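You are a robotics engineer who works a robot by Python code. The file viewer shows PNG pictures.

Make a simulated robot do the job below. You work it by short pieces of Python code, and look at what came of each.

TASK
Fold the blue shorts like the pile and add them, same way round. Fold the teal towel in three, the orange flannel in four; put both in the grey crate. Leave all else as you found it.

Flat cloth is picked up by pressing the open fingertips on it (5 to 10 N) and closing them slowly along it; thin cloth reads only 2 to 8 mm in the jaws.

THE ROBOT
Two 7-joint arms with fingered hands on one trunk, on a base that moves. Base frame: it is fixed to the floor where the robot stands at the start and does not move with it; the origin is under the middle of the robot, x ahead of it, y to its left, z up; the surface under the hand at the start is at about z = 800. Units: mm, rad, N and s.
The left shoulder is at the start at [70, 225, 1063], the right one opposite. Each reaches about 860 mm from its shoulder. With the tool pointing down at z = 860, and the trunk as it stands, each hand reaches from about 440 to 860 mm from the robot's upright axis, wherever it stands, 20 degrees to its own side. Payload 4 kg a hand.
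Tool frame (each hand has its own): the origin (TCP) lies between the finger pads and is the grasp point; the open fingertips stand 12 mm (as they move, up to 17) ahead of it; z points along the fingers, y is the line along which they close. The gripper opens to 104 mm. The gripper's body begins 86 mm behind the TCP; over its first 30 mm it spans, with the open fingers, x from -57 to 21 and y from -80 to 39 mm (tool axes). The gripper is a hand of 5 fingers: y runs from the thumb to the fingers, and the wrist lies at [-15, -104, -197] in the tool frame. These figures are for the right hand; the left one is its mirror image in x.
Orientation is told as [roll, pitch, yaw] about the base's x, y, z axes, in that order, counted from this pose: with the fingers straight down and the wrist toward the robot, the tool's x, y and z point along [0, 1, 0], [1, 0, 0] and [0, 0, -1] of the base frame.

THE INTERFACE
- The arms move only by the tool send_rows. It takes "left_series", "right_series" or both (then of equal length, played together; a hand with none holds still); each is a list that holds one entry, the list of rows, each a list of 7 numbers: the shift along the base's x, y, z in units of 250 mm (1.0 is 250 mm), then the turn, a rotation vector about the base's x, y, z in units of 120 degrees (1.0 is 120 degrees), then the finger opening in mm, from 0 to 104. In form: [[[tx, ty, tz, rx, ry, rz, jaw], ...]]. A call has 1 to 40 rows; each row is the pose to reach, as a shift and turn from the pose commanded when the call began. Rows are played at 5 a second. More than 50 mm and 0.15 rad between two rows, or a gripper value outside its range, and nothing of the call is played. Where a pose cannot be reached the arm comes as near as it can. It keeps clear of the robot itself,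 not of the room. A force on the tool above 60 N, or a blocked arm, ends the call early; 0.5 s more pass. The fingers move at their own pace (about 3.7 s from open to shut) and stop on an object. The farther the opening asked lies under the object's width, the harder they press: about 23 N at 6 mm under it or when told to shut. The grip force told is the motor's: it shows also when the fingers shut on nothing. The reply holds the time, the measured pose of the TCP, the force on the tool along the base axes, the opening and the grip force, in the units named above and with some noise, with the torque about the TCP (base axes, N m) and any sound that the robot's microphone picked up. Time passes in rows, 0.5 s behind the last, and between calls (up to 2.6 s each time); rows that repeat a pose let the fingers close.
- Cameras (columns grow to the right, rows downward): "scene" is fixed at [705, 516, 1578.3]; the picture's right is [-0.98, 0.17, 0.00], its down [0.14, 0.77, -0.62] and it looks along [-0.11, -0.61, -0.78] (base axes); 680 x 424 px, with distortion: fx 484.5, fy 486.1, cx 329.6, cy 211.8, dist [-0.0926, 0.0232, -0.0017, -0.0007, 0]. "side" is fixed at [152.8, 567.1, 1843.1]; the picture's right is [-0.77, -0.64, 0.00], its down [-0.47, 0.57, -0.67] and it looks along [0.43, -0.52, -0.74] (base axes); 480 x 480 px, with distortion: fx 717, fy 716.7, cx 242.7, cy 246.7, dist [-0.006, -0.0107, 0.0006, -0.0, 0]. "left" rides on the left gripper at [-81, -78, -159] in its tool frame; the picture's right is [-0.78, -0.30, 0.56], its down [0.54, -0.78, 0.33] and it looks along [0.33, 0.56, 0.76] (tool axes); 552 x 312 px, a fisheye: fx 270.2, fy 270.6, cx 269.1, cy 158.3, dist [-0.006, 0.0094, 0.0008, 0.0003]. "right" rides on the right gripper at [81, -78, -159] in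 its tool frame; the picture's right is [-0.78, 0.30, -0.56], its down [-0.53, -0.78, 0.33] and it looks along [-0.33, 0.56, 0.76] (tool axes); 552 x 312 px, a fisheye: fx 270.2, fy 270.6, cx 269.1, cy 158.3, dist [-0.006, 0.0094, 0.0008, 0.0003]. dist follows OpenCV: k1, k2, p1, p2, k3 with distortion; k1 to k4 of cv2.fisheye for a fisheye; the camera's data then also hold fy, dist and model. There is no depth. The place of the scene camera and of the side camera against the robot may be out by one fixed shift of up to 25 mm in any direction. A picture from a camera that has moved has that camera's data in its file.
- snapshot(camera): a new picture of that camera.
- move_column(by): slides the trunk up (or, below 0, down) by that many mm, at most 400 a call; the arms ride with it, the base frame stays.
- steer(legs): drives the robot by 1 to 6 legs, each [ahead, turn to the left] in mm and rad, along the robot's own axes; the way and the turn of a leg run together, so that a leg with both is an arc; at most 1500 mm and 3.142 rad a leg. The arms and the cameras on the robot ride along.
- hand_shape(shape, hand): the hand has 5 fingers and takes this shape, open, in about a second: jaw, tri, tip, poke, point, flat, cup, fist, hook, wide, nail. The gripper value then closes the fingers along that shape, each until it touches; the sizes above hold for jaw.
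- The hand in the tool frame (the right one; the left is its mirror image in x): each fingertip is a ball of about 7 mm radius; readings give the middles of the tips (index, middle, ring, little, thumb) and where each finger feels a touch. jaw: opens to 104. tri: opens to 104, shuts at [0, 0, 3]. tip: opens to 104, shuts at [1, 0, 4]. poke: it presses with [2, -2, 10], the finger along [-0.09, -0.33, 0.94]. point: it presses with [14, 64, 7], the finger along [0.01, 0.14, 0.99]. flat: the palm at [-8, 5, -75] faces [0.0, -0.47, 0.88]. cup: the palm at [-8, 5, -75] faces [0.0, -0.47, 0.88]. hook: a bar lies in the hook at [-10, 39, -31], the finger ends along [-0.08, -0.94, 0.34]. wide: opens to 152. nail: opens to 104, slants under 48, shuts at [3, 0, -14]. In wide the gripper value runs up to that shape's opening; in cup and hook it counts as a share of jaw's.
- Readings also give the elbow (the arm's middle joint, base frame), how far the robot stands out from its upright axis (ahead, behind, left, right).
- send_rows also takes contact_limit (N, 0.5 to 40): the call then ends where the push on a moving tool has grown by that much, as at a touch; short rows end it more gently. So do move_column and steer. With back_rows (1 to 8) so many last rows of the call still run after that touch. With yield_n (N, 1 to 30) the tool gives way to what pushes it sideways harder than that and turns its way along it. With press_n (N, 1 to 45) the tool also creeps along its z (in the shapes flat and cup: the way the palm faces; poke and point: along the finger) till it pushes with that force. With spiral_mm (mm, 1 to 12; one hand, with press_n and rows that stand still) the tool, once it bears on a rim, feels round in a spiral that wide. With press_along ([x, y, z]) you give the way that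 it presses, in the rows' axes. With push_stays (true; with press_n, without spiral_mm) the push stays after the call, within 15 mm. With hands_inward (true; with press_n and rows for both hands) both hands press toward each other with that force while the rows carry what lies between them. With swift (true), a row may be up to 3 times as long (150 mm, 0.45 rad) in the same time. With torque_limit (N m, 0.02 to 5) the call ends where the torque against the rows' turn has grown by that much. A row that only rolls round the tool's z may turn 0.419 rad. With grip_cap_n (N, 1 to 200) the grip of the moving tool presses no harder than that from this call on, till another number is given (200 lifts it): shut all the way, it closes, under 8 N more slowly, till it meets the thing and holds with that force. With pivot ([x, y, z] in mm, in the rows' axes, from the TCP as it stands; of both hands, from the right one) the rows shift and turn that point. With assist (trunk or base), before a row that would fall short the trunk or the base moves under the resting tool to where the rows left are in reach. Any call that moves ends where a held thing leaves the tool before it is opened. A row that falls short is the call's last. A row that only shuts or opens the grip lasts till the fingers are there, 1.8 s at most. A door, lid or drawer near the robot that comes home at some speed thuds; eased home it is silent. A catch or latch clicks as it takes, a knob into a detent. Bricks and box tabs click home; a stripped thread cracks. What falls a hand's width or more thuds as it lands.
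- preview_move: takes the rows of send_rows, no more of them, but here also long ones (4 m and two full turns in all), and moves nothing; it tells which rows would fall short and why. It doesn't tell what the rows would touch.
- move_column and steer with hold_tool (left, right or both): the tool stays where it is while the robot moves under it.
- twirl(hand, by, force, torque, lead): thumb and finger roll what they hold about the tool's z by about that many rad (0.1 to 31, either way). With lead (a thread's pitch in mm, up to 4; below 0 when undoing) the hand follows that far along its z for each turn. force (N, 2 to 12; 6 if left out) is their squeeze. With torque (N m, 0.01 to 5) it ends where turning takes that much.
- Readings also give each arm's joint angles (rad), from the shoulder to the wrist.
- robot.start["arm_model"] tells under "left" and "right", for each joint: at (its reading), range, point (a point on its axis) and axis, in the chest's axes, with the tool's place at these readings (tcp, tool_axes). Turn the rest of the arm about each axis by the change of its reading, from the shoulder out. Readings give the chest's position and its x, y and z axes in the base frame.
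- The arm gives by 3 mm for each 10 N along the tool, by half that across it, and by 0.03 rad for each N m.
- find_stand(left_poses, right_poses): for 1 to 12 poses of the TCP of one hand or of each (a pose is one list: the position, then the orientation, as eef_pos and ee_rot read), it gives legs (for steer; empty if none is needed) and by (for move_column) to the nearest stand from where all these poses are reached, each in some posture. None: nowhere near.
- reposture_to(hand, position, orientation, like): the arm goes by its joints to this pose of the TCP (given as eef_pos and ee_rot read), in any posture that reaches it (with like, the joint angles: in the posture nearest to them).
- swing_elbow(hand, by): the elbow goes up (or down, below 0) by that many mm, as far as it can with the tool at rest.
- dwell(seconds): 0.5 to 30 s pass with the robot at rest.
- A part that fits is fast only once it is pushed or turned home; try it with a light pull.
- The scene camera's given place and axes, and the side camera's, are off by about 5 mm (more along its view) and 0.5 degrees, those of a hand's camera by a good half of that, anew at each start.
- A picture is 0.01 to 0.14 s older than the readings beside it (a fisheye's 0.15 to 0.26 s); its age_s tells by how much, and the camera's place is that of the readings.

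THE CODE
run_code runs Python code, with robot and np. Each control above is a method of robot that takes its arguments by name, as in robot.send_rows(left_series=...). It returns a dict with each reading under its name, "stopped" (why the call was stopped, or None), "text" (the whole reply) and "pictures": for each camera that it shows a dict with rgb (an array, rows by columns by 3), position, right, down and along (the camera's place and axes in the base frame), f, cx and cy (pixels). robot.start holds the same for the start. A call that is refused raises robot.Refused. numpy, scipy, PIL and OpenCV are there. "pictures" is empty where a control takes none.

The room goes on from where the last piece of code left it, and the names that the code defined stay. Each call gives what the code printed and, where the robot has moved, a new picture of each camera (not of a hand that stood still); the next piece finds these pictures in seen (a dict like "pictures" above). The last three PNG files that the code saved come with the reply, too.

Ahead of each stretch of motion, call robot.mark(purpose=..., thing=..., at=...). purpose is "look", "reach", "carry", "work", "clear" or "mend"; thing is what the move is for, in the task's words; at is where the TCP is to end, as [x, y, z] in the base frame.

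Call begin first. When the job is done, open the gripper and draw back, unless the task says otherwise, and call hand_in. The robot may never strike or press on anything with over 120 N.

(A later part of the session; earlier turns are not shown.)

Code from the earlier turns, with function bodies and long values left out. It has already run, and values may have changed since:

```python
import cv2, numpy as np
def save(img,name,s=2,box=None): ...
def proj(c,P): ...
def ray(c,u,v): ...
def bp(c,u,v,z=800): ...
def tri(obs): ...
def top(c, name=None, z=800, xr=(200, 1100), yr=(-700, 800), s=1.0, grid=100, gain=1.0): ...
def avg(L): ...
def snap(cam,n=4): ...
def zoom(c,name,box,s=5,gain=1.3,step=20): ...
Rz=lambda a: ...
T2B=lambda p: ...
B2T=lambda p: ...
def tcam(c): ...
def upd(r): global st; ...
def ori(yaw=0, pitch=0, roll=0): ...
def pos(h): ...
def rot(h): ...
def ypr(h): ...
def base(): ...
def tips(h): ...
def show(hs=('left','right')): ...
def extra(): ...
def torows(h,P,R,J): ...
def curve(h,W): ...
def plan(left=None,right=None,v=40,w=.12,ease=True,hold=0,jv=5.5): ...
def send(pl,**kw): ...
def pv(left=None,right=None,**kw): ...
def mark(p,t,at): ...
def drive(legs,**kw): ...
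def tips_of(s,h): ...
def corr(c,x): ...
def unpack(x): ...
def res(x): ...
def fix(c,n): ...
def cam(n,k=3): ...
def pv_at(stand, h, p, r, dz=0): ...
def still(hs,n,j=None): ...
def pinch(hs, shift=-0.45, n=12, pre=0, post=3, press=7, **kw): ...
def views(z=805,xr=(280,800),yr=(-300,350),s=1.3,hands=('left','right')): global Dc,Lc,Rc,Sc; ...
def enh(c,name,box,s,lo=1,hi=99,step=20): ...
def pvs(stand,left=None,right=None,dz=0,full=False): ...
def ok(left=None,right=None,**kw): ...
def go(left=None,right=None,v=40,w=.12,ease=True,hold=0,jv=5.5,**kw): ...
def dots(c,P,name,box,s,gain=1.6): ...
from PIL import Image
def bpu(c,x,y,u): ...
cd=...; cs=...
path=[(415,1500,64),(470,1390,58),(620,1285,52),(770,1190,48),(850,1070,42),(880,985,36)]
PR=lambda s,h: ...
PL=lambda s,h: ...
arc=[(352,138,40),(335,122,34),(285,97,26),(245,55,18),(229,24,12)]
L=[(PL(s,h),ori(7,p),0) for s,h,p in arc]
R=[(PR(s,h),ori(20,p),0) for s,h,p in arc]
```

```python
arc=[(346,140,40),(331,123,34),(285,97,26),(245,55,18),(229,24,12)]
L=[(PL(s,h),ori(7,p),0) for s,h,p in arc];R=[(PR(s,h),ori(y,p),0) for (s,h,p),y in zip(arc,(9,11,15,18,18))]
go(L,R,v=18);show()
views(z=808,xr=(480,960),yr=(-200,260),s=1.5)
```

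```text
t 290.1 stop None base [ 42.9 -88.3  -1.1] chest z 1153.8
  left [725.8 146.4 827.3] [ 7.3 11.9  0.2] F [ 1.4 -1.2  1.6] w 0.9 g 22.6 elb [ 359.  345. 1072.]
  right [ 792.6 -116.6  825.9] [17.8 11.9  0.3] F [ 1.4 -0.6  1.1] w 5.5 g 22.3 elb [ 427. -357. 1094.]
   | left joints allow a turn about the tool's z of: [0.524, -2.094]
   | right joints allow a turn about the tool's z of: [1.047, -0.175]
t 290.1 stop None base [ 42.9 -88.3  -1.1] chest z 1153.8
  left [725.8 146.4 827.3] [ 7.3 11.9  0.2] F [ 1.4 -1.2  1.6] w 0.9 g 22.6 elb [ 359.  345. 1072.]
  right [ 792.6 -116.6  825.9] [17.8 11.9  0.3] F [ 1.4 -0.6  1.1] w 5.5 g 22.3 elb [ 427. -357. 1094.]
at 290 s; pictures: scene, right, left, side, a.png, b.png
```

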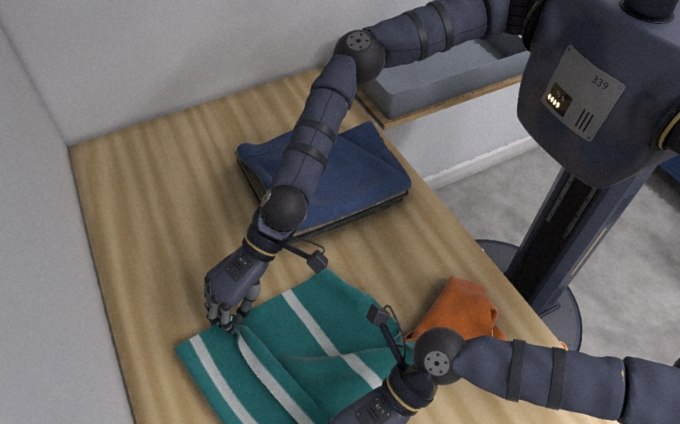

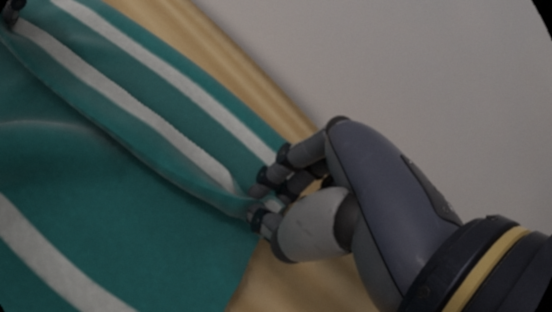

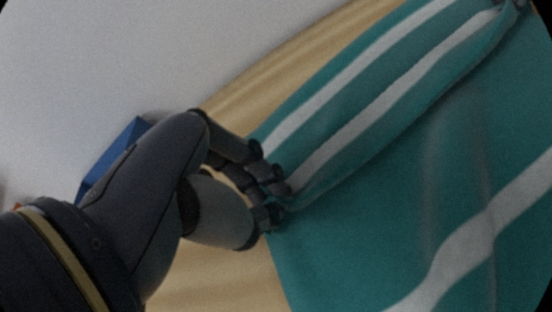

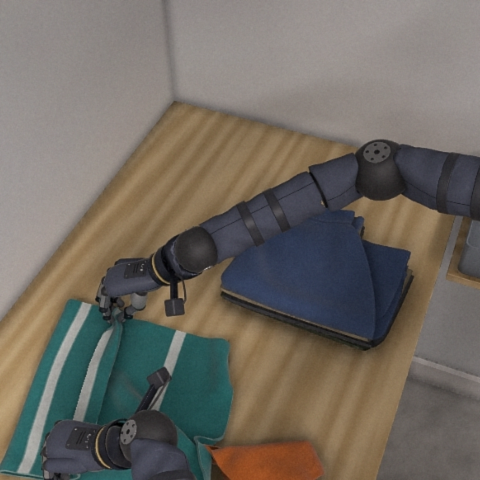

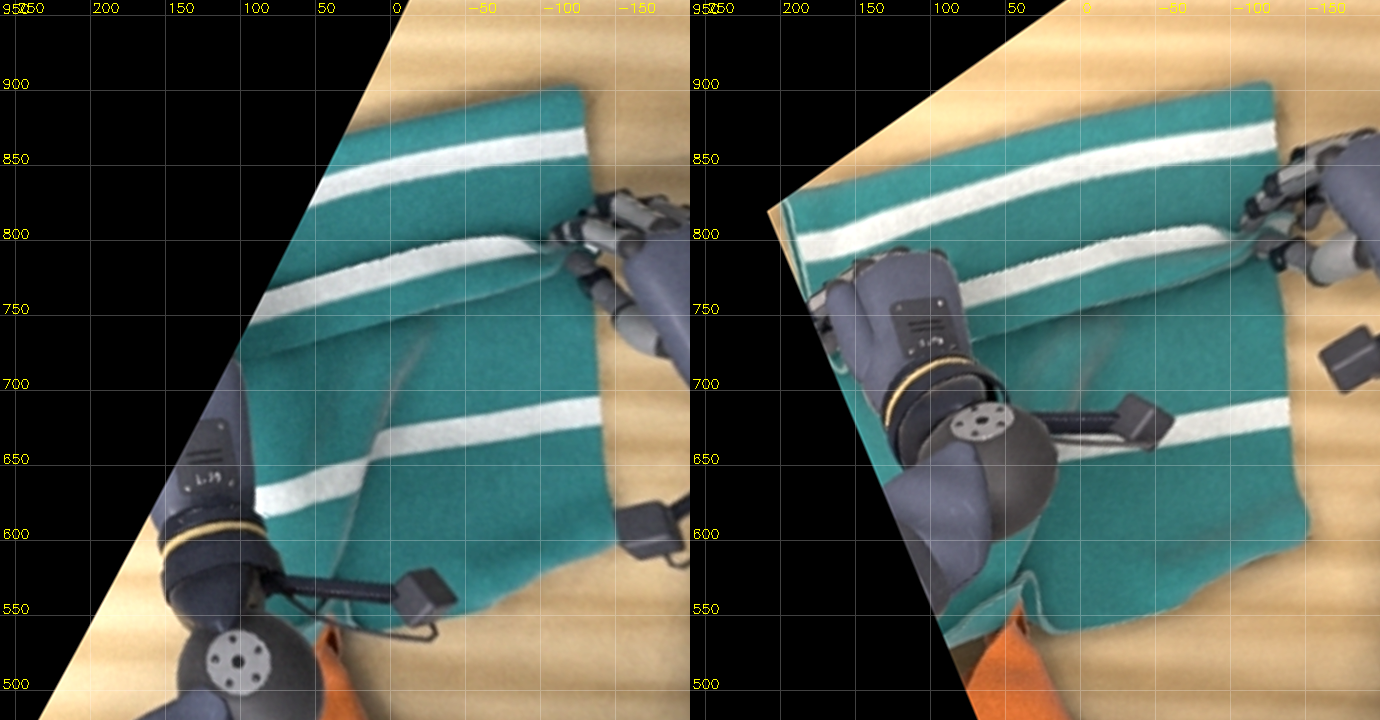

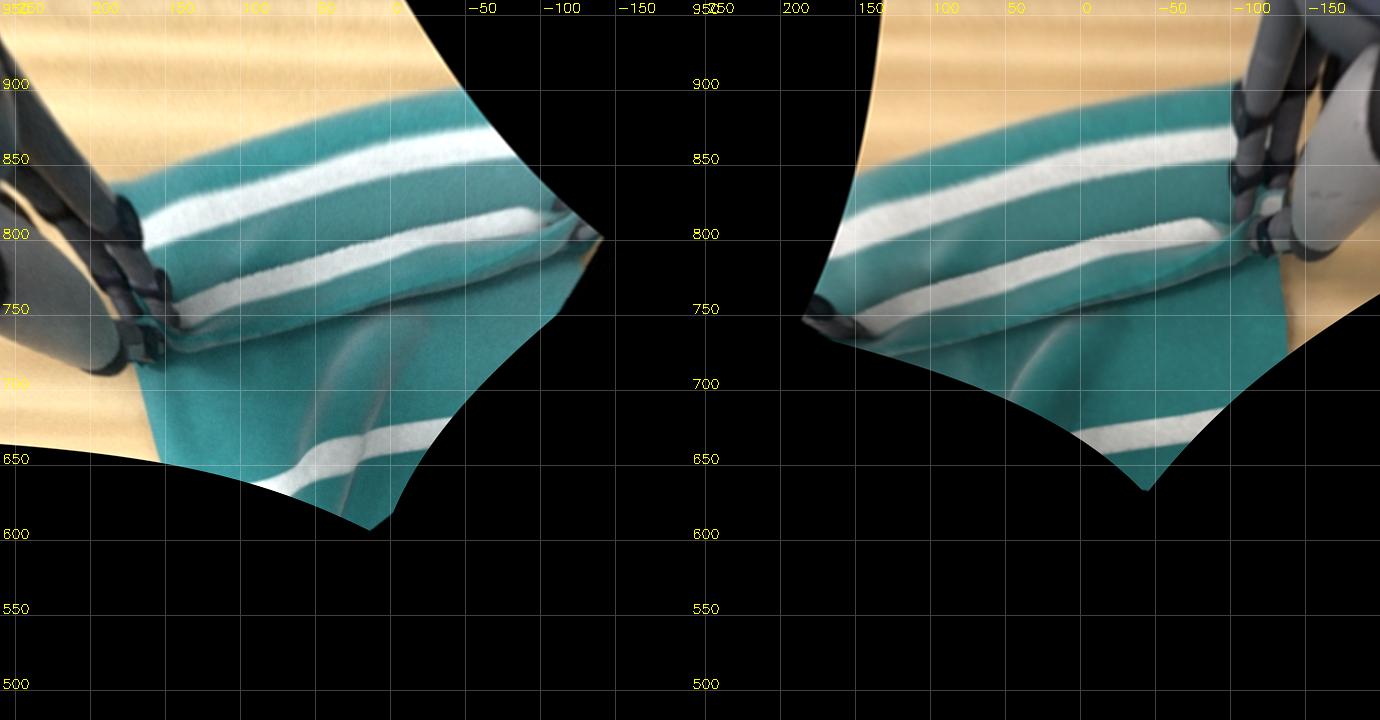

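```python
mark('work','teal towel',(735,10,824))
L=[(PL(214,19),ori(7,4),26),(PL(190,19),ori(7,0),40)];R=[(PR(214,19),ori(18,4),26),(PR(190,19),ori(18,0),40)]
go(L,R,v=8);show()
print(tips('left').round(0).tolist(),tips('right').round(0).tolist())
views(z=810,xr=(620,940),yr=(-200,260),s=1.5)
```

```text
t 292.6 stop None base [ 43.  -88.3  -1.1] chest z 1154.4
  left [688.  136.4 822.6] [ 6.9  0.3 -0.3] F [ 0.9 -0.6  2.1] w 40.7 g 0.0 elb [ 360.  348. 1086.]
  right [ 755.2 -123.6  822.9] [18.   0.3 -0.2] F [ 1.9 -0.4  0.8] w 40.5 g 0.1 elb [ 429. -360. 1105.]
   | left joints allow a turn about the tool's z of: [1.92, -1.92]
   | right joints allow a turn about the tool's z of: [1.047, -0.698]
t 292.6 stop None base [ 43.  -88.3  -1.1] chest z 1154.4
  left [688.  136.4 822.6] [ 6.9  0.3 -0.3] F [ 0.9 -0.6  2.1] w 40.7 g 0.0 elb [ 360.  348. 1086.]
  right [ 755.2 -123.6  822.9] [18.   0.3 -0.2] F [ 1.9 -0.4  0.8] w 40.5 g 0.1 elb [ 429. -360. 1105.]
[[718.0, 134.0, 819.0], [716.0, 151.0, 819.0], [712.0, 167.0, 821.0], [712.0, 183.0, 835.0], [659.0, 134.0, 819.0]] [[781.0, -109.0, 819.0], [785.0, -126.0, 820.0], [789.0, -142.0, 823.0], [796.0, -155.0, 835.0], [728.0, -133.0, 820.0]]
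at 293 s; pictures: scene, right, left, side, a.png, b.png
```

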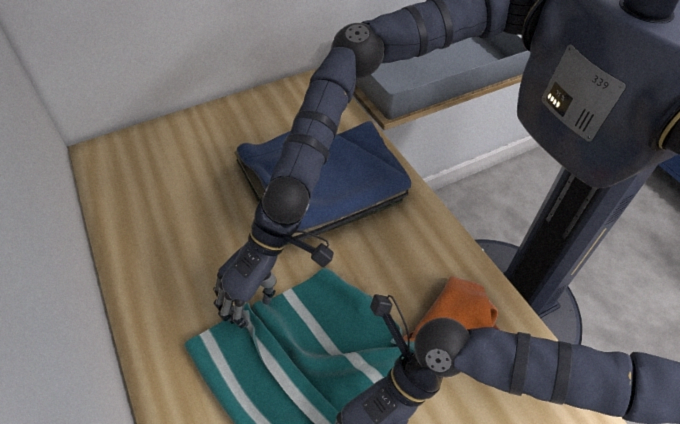

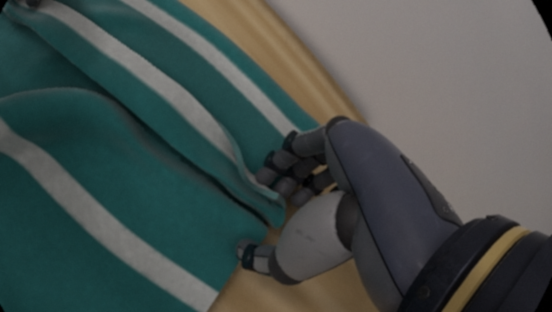

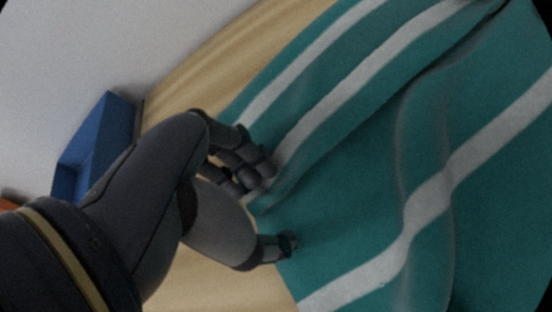

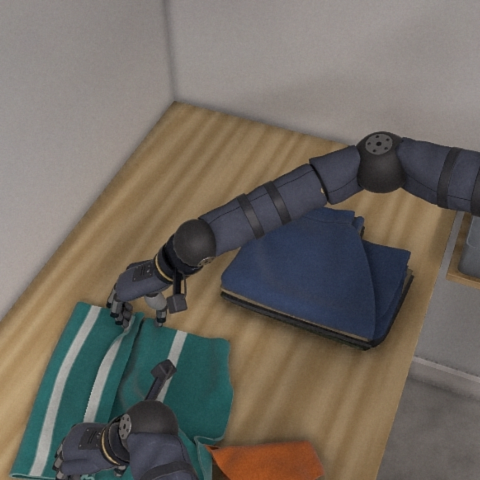

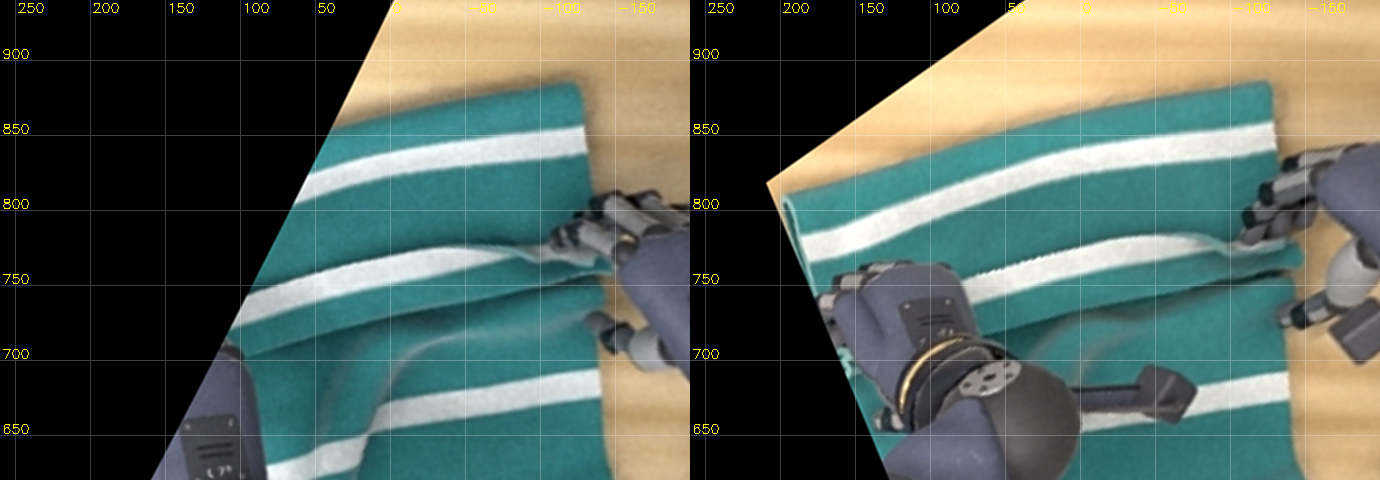

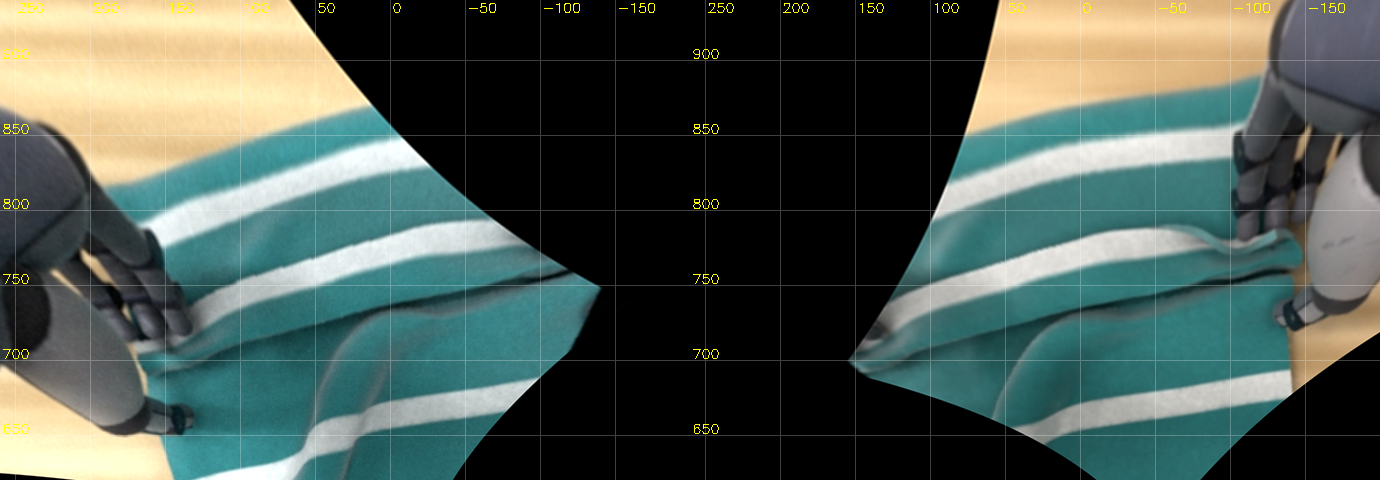

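```python
Lc=cam('left',5);Rc=cam('right',5);cs=cam('scene',5);cd=cam('side',5)
Image.fromarray(np.hstack([zoom(Lc,None,(200,120,340,270),s=5,gain=1.8,step=20),zoom(Rc,None,(190,120,330,270),s=5,gain=1.8,step=20)])).save('a.png')
Image.fromarray(np.hstack([zoom(cs,None,(205,280,295,370),s=8,gain=1.5,step=20),zoom(cd,None,(85,285,175,375),s=8,gain=1.5,step=20)])).save('b.png')
```

```text
at 293 s; pictures: a.png, b.png
```

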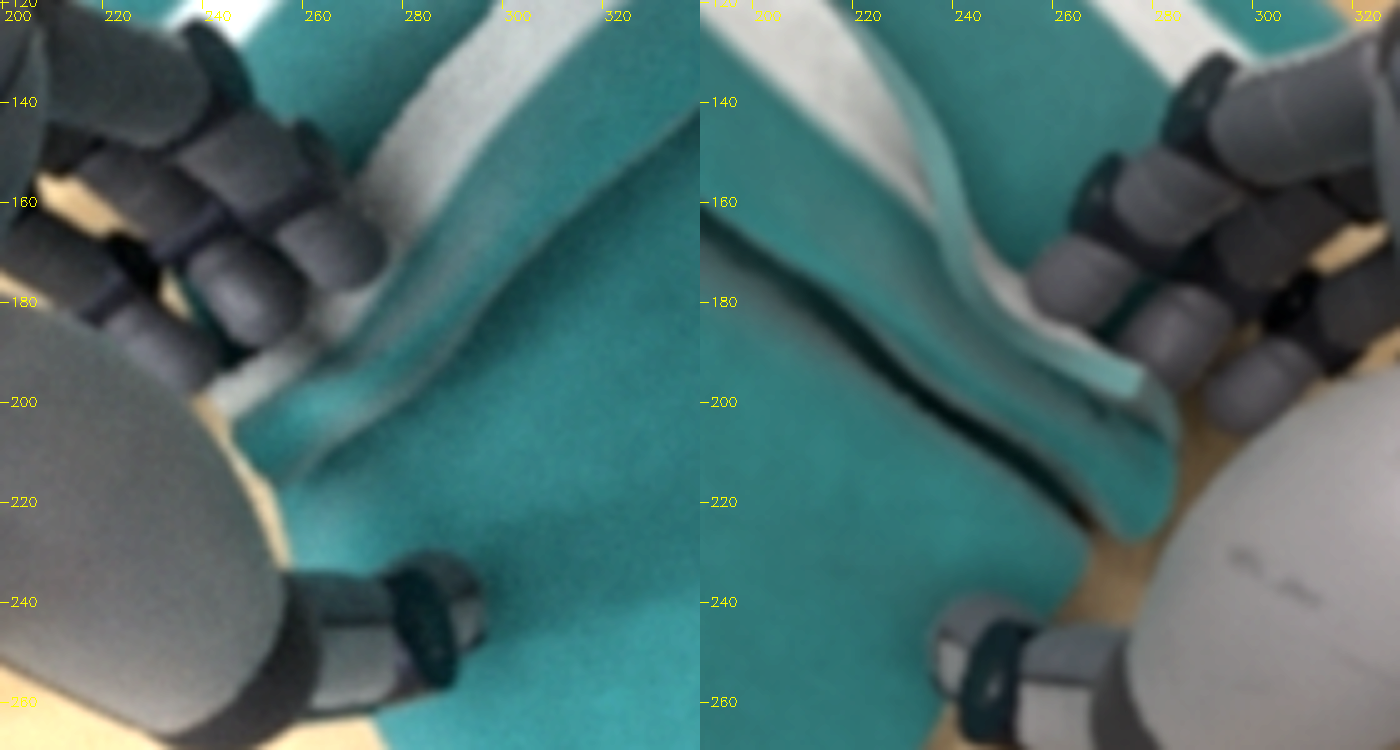

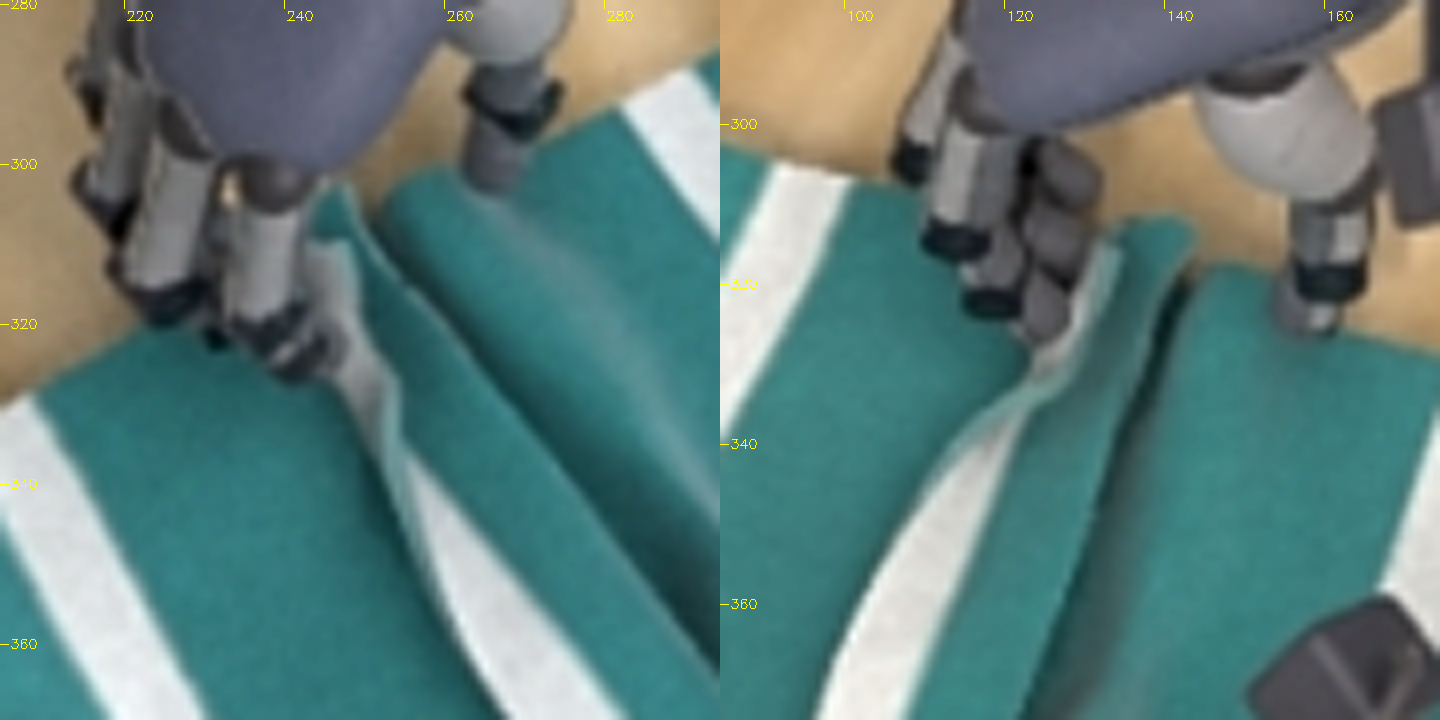

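```python
mark('mend','teal towel',(705,-125,842))
R=[((748,-123,834),ori(18,0),40),((730,-122,843),ori(18,0),40),((705,-122,841),ori(18,0),40)]
L=[((692,136,832),ori(7,0),40),((708,134,832),ori(9,0),40),((715,130,822),ori(12,0),40)]
go(L,R,v=8);show()
print(tips('left').round(0).tolist(),tips('right').round(0).tolist())
views(z=810,xr=(620,940),yr=(-200,260),s=1.5)
Image.fromarray(np.hstack([zoom(Lc,None,(200,20,440,270),s=3,gain=1.8,step=20),zoom(Rc,None,(100,20,340,270),s=3,gain=1.8,step=20)])).save('c.png')
```

```text
t 295.2 stop None base [ 42.9 -88.3  -1.1] chest z 1153.5
  left [715.1 130.5 821. ] [12.1 -0.4 -0.2] F [0.  0.4 0.8] w 39.6 g 0.0 elb [ 380.  322. 1081.]
  right [ 704.6 -121.8  840.3] [18.  -0.1  0.2] F [ 1.2 -0.5  0.8] w 40.5 g 0.1 elb [ 423. -400. 1127.]
   | left joints allow a turn about the tool's z of: [1.745, -1.571]
   | right joints allow a turn about the tool's z of: [1.571, -1.222]
t 295.2 stop None base [ 42.9 -88.3  -1.1] chest z 1153.5
  left [715.1 130.5 821. ] [12.1 -0.4 -0.2] F [0.  0.4 0.8] w 39.6 g 0.0 elb [ 380.  322. 1081.]
  right [ 704.6 -121.8  840.3] [18.  -0.1  0.2] F [ 1.2 -0.5  0.8] w 40.5 g 0.1 elb [ 423. -400. 1127.]
[[743.0, 130.0, 817.0], [739.0, 146.0, 817.0], [736.0, 163.0, 819.0], [734.0, 179.0, 833.0], [687.0, 125.0, 818.0]] [[729.0, -108.0, 837.0], [734.0, -124.0, 837.0], [738.0, -140.0, 840.0], [746.0, -153.0, 852.0], [678.0, -131.0, 837.0]]
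at 295 s; pictures: scene, right, left, side, a.png, b.png, c.png
```

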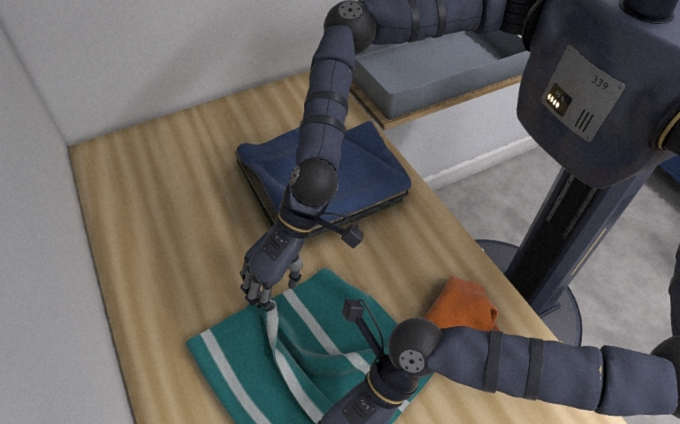

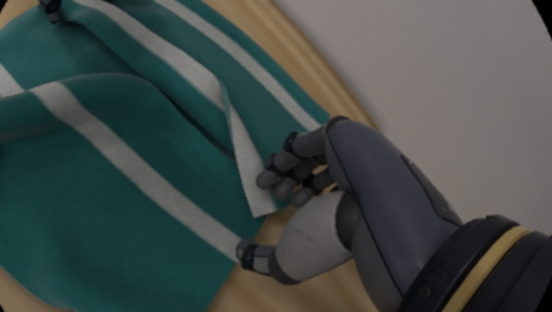

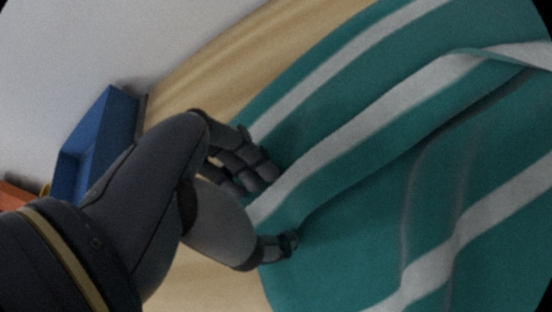

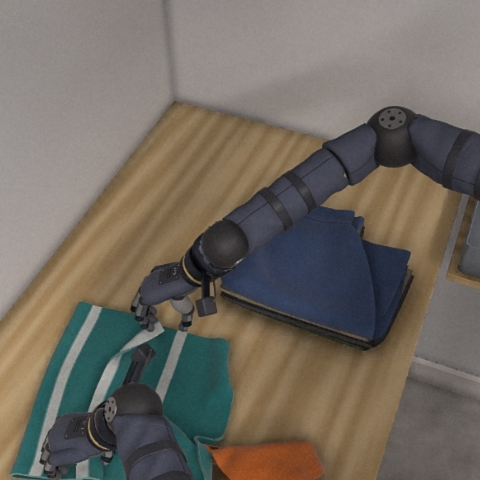

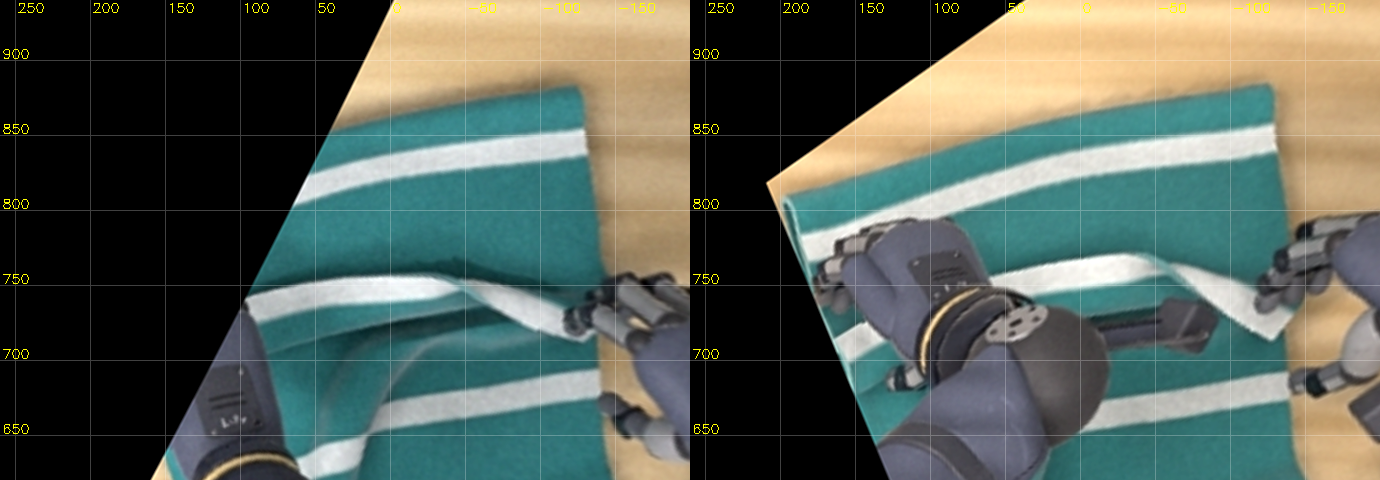

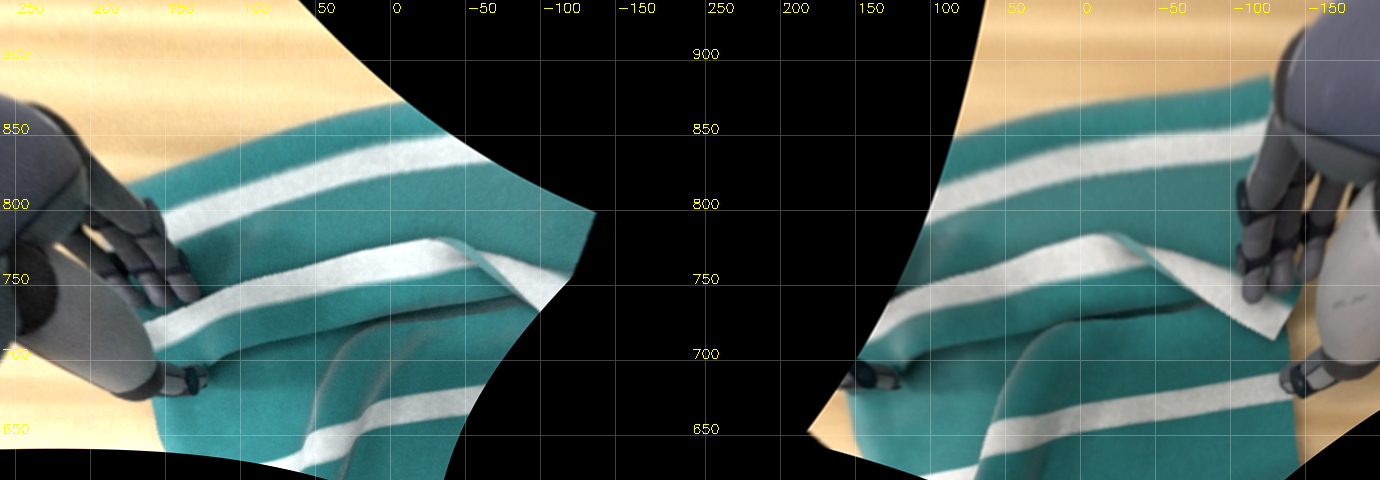

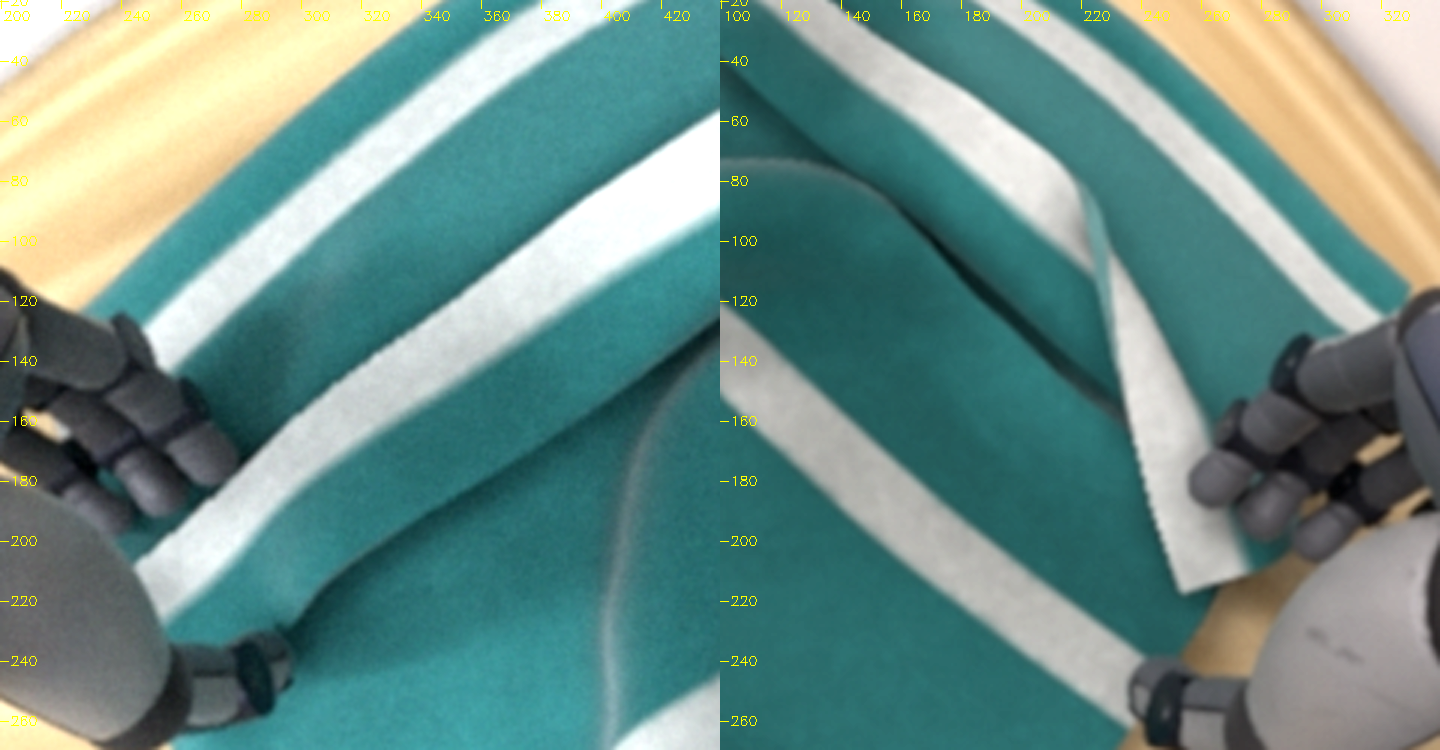

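```python
mark('mend','teal towel',(660,120,843))
R=[((705,-105,843),ori(18,-10),40),((703,-70,843),ori(18,-15),40),((690,-10,843),ori(18,-15),40),((674,58,843),ori(18,-15),40),((656,122,842),ori(18,-15),40)]
L=[((722,136,860),ori(10,0),42),((710,200,895),ori(8,2),46),((670,290,910),ori(5,2),50),((630,335,910),ori(5,2),54),((600,350,905),ori(5,2),56)]
go(L,R,v=22);show()
views(z=810,xr=(480,940),yr=(-200,260),s=1.5,hands=('right',))
```

```text
NOT OK: right hand would fall short: row 15, 16, 17, 18 (row 15: the arm would meet the robot's body; short by 25.0 mm and 0.0 rad; no clear posture reaches the last pose from here; it does with the base 100.0 mm ahead and 0.0 to the left; it does with the tool turned by [0.506, -0.105, -0.105] rad about the base axes; with assist the robot looks for a place from which the rows are in reach)
Traceback (most recent call last):
  File "code105", line 4, in <module>
    go(L,R,v=22);show()
    ~~^^^^^^^^^^
  File "code43", line 8, in go
    if not ok(left,right,v=v,w=w,ease=ease,hold=hold,jv=jv): raise RuntimeError('out of reach')
                                                             ^^^^^^^^^^^^^^^^^^^^^^^^^^^^^^^^^^
RuntimeError: out of reach
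at 295 s; pictures: scene, side
```

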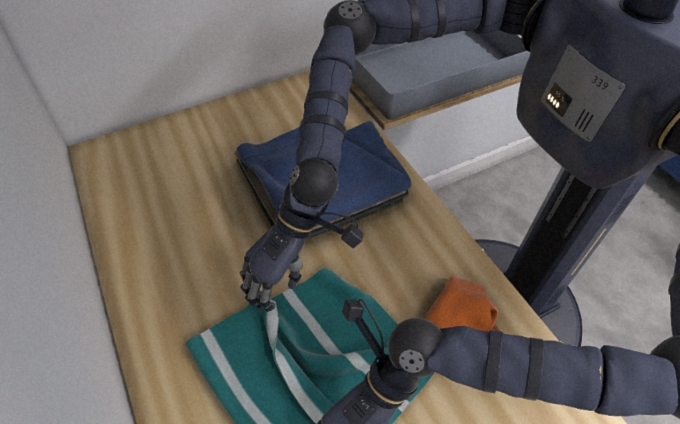

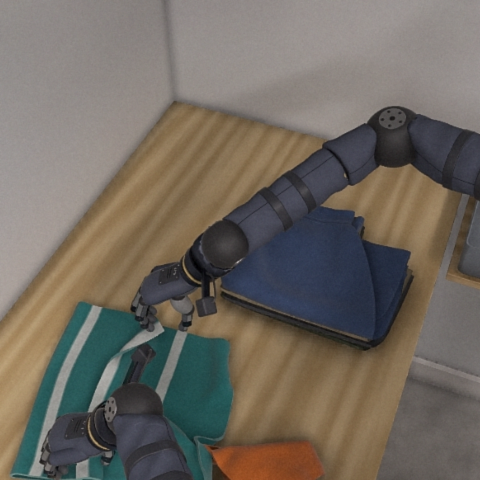

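```python
def ft(u,v,z,y,p): return ((u-25*np.cos(np.radians(y)),v-25*np.sin(np.radians(y)),z),ori(y,p),40)
for ye,ve in ((45,130),(55,125),(50,100)):
    R=[ft(729,-96,843,18,-10),ft(727,-60,843,22,-14),ft(714,0,843,32,-14),ft(698,68,842,ye-5,-12),ft(698-(ve-68)*.26,ve,841,ye,-10)]
    g=ok(L,R,v=22);print(ye,ve,g)
    if g: break
if g:
    go(L,R,v=22);show()
    views(z=810,xr=(480,940),yr=(-200,260),s=1.5,hands=('right',))
```

```text
NOT OK: right hand would fall short: row 16, 17, 18 (row 16: the arm would meet the robot's body; short by 19.0 mm and 0.035 rad; no clear posture reaches the last pose from here; it does with the base 100.0 mm ahead and 0.0 to the left; it does with the tool turned by [0.454, -0.244, 0.0] rad about the base axes; with assist the robot looks for a place from which the rows are in reach)
45 130 False
NOT OK: right hand would fall short: row 15, 16, 17, 18 (row 15: the arm would meet the robot's body; short by 5.0 mm and 0.017 rad; no clear posture reaches the last pose from here; it does with the base 100.0 mm ahead and 0.0 to the left; it does with the tool turned by [0.506, -0.157, 0.0] rad about the base axes; with assist the robot looks for a place from which the rows are in reach)
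55 125 False
NOT OK: right hand would fall short: row 16, 17 (row 16: the arm would meet the robot's body; short by 5.0 mm and 0.017 rad; the last pose is in reach with the trunk moved by -50.0 mm; with assist the robot looks for a place from which the rows are in reach)
50 100 False
at 295 s; pictures: scene, side
```

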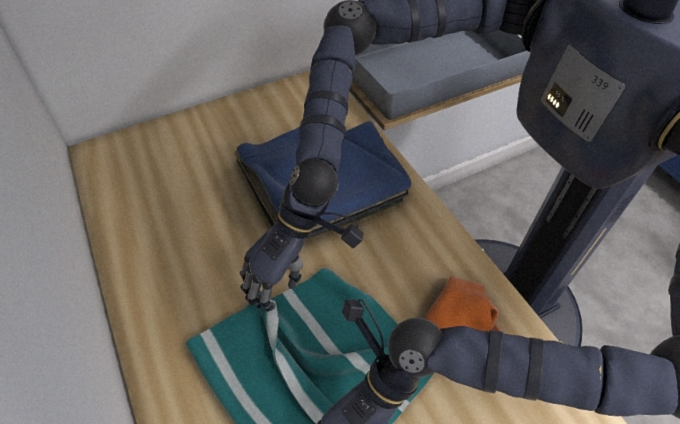

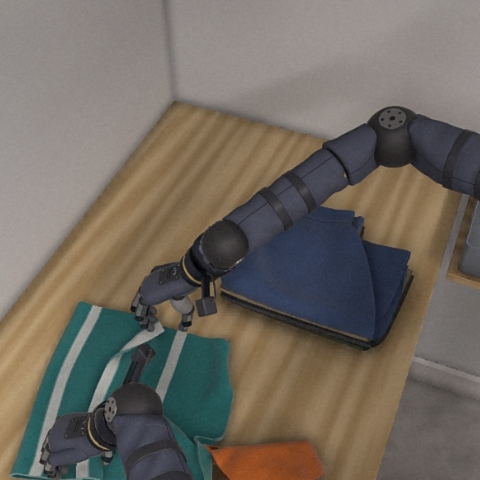

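```python
def ft(u,v,z,y,p,r=0): return ((u-25*np.cos(np.radians(y)),v-25*np.sin(np.radians(y)),z),ori(y,p,r),40)
for ve,r in ((130,22),(115,22),(95,18)):
    R=[ft(729,-96,843,18,-10),ft(727,-60,843,20,-13,4),ft(714,0,843,24,-12,10),ft(698,68,843,28,-10,r-5),ft(698-(ve-68)*.26,ve,843,30,-8,r)]
    g=ok(L,R,v=22);print(ve,r,g)
    if g: break
if g:
    go(L,R,v=22);show()
    views(z=810,xr=(480,940),yr=(-200,260),s=1.5,hands=('right',))
```

```text
130 22 True
t 299.4 stop None base [ 42.9 -88.3  -1.1] chest z 1155.0
  left [600.  349.5 904.4] [ 4.9  2.1 -0. ] F [ 0.6 -0.2 -0.6] w 55.2 g 0.0 elb [ 198.  458. 1140.]
  right [660.4 118.1 842.4] [29.9 -8.5 22. ] F [-0.9  0.9 -1.9] w 40.5 g 0.0 elb [ 410. -203. 1084.]
   | left joints allow a turn about the tool's z of: [2.967, -2.793]
   | right joints allow a turn about the tool's z of: [0.349, -0.175]
t 299.4 stop None base [ 42.9 -88.3  -1.1] chest z 1155.0
  left [600.  349.5 904.4] [ 4.9  2.1 -0. ] F [ 0.6 -0.2 -0.6] w 55.2 g 0.0 elb [ 198.  458. 1140.]
  right [660.4 118.1 842.4] [29.9 -8.5 22. ] F [-0.9  0.9 -1.9] w 40.5 g 0.0 elb [ 410. -203. 1084.]
at 300 s; pictures: scene, right, left, side, a.png, b.png
```

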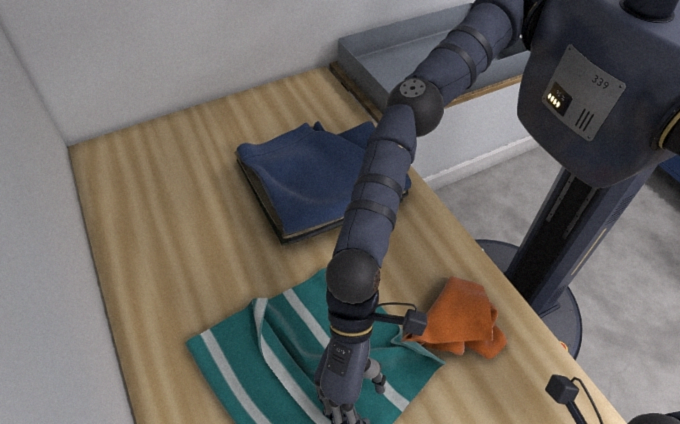

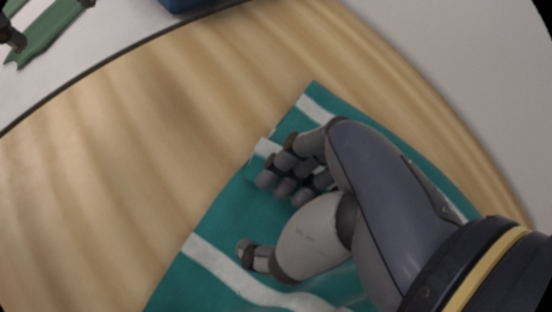

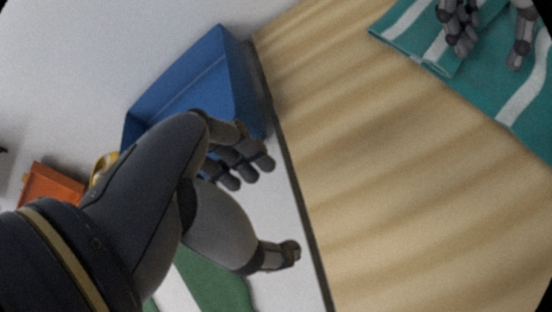

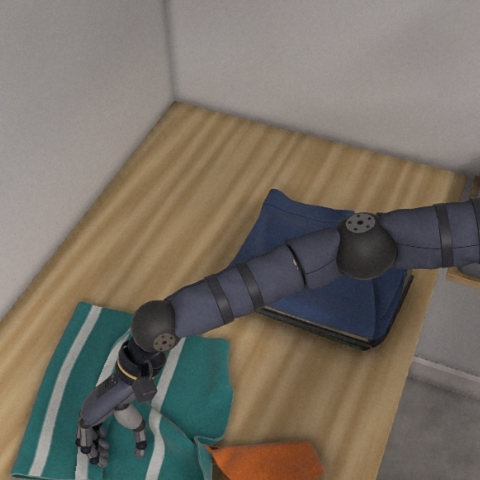

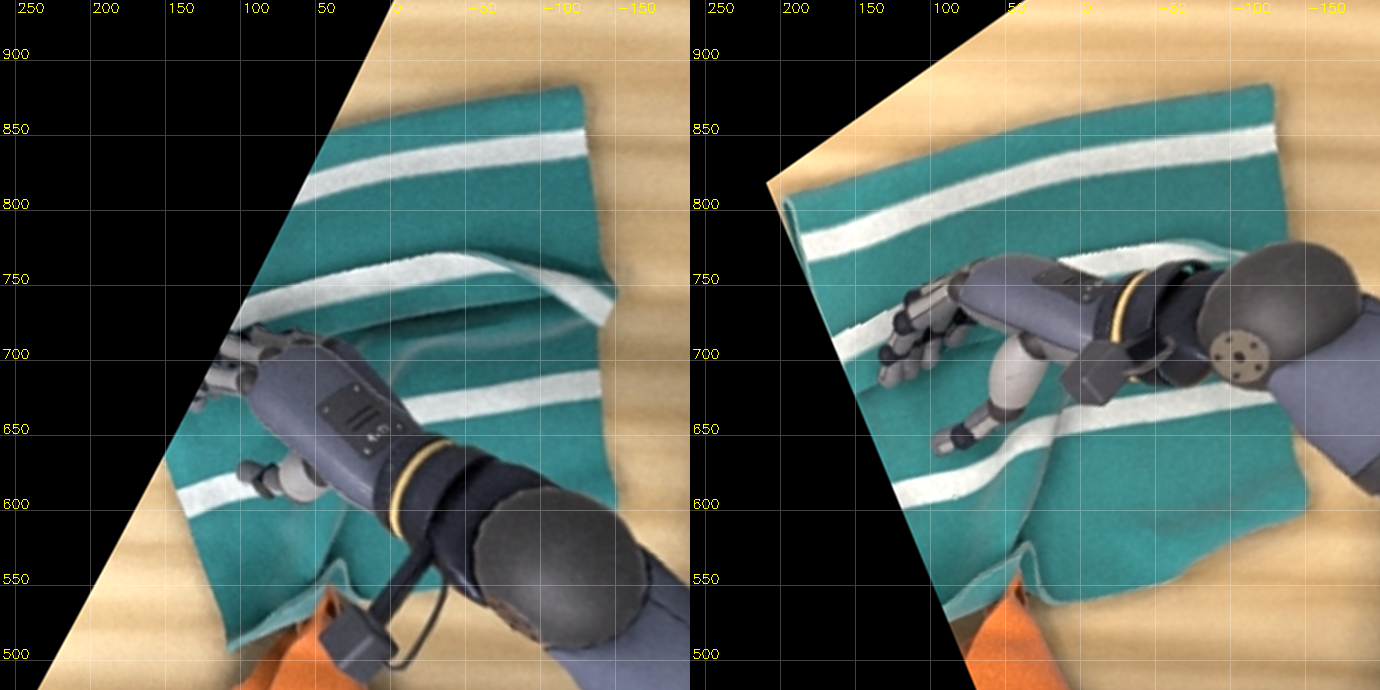

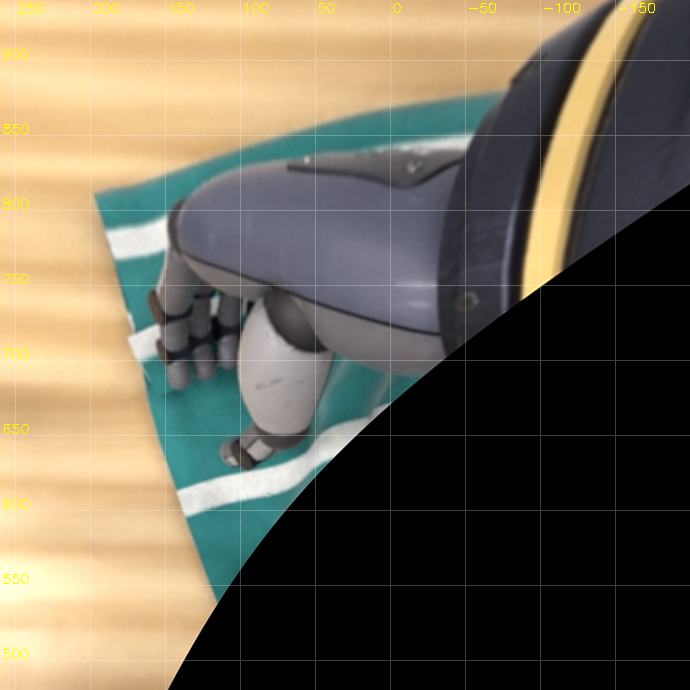

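```python
mark('mend','teal towel',(740,0,850))
R=[((668,90,868),ori(28,-8,16),40),((720,-30,872),ori(22,-6,5),40),((752,-112,850),ori(18,-4,0),40)]
L=[((615,330,903),ori(5,2),52),((690,230,890),ori(6,-2),46),((738,118,850),ori(8,-4),40)]
go(L,R,v=30);show()
Lc=cam('left',4);Rc=cam('right',4);cs=cam('scene',4);cd=cam('side',4)
Image.fromarray(np.vstack([np.hstack([top(c,None,z=z,xr=(660,830),yr=(-170,190),s=1.9,grid=50,gain=1.6) for c in (Lc,Rc)]) for z in (810,820,830)])).save('a.png')
Image.fromarray(np.vstack([np.hstack([top(c,None,z=z,xr=(660,830),yr=(-170,190),s=1.9,grid=50,gain=1.4) for c in (cs,cd)]) for z in (810,820,830)])).save('b.png')
zoom(cs,'c.png',(190,280,380,424),s=6,gain=1.5)
```

```text
t 302.5 stop None base [ 42.9 -88.3  -1.1] chest z 1153.8
  left [738.  117.7 850.2] [ 8.  -4.1  0. ] F [0.3 0.  1. ] w 40.5 g 0.0 elb [ 397.  300. 1101.]
  right [ 752.4 -112.5  850.2] [18.4 -3.8  0.1] F [-0.3  1.9  0.1] w 40.5 g 0.2 elb [ 432. -346. 1112.]
   | left joints allow a turn about the tool's z of: [1.396, -1.396]
   | right joints allow a turn about the tool's z of: [1.047, -0.698]
t 302.5 stop None base [ 42.9 -88.3  -1.1] chest z 1153.8
  left [738.  117.7 850.2] [ 8.  -4.1  0. ] F [0.3 0.  1. ] w 40.5 g 0.0 elb [ 397.  300. 1101.]
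  right [ 752.4 -112.5  850.2] [18.4 -3.8  0.1] F [-0.3  1.9  0.1] w 40.5 g 0.2 elb [ 432. -346. 1112.]
at 302 s; pictures: scene, right, left, side, a.png, b.png, c.png
```

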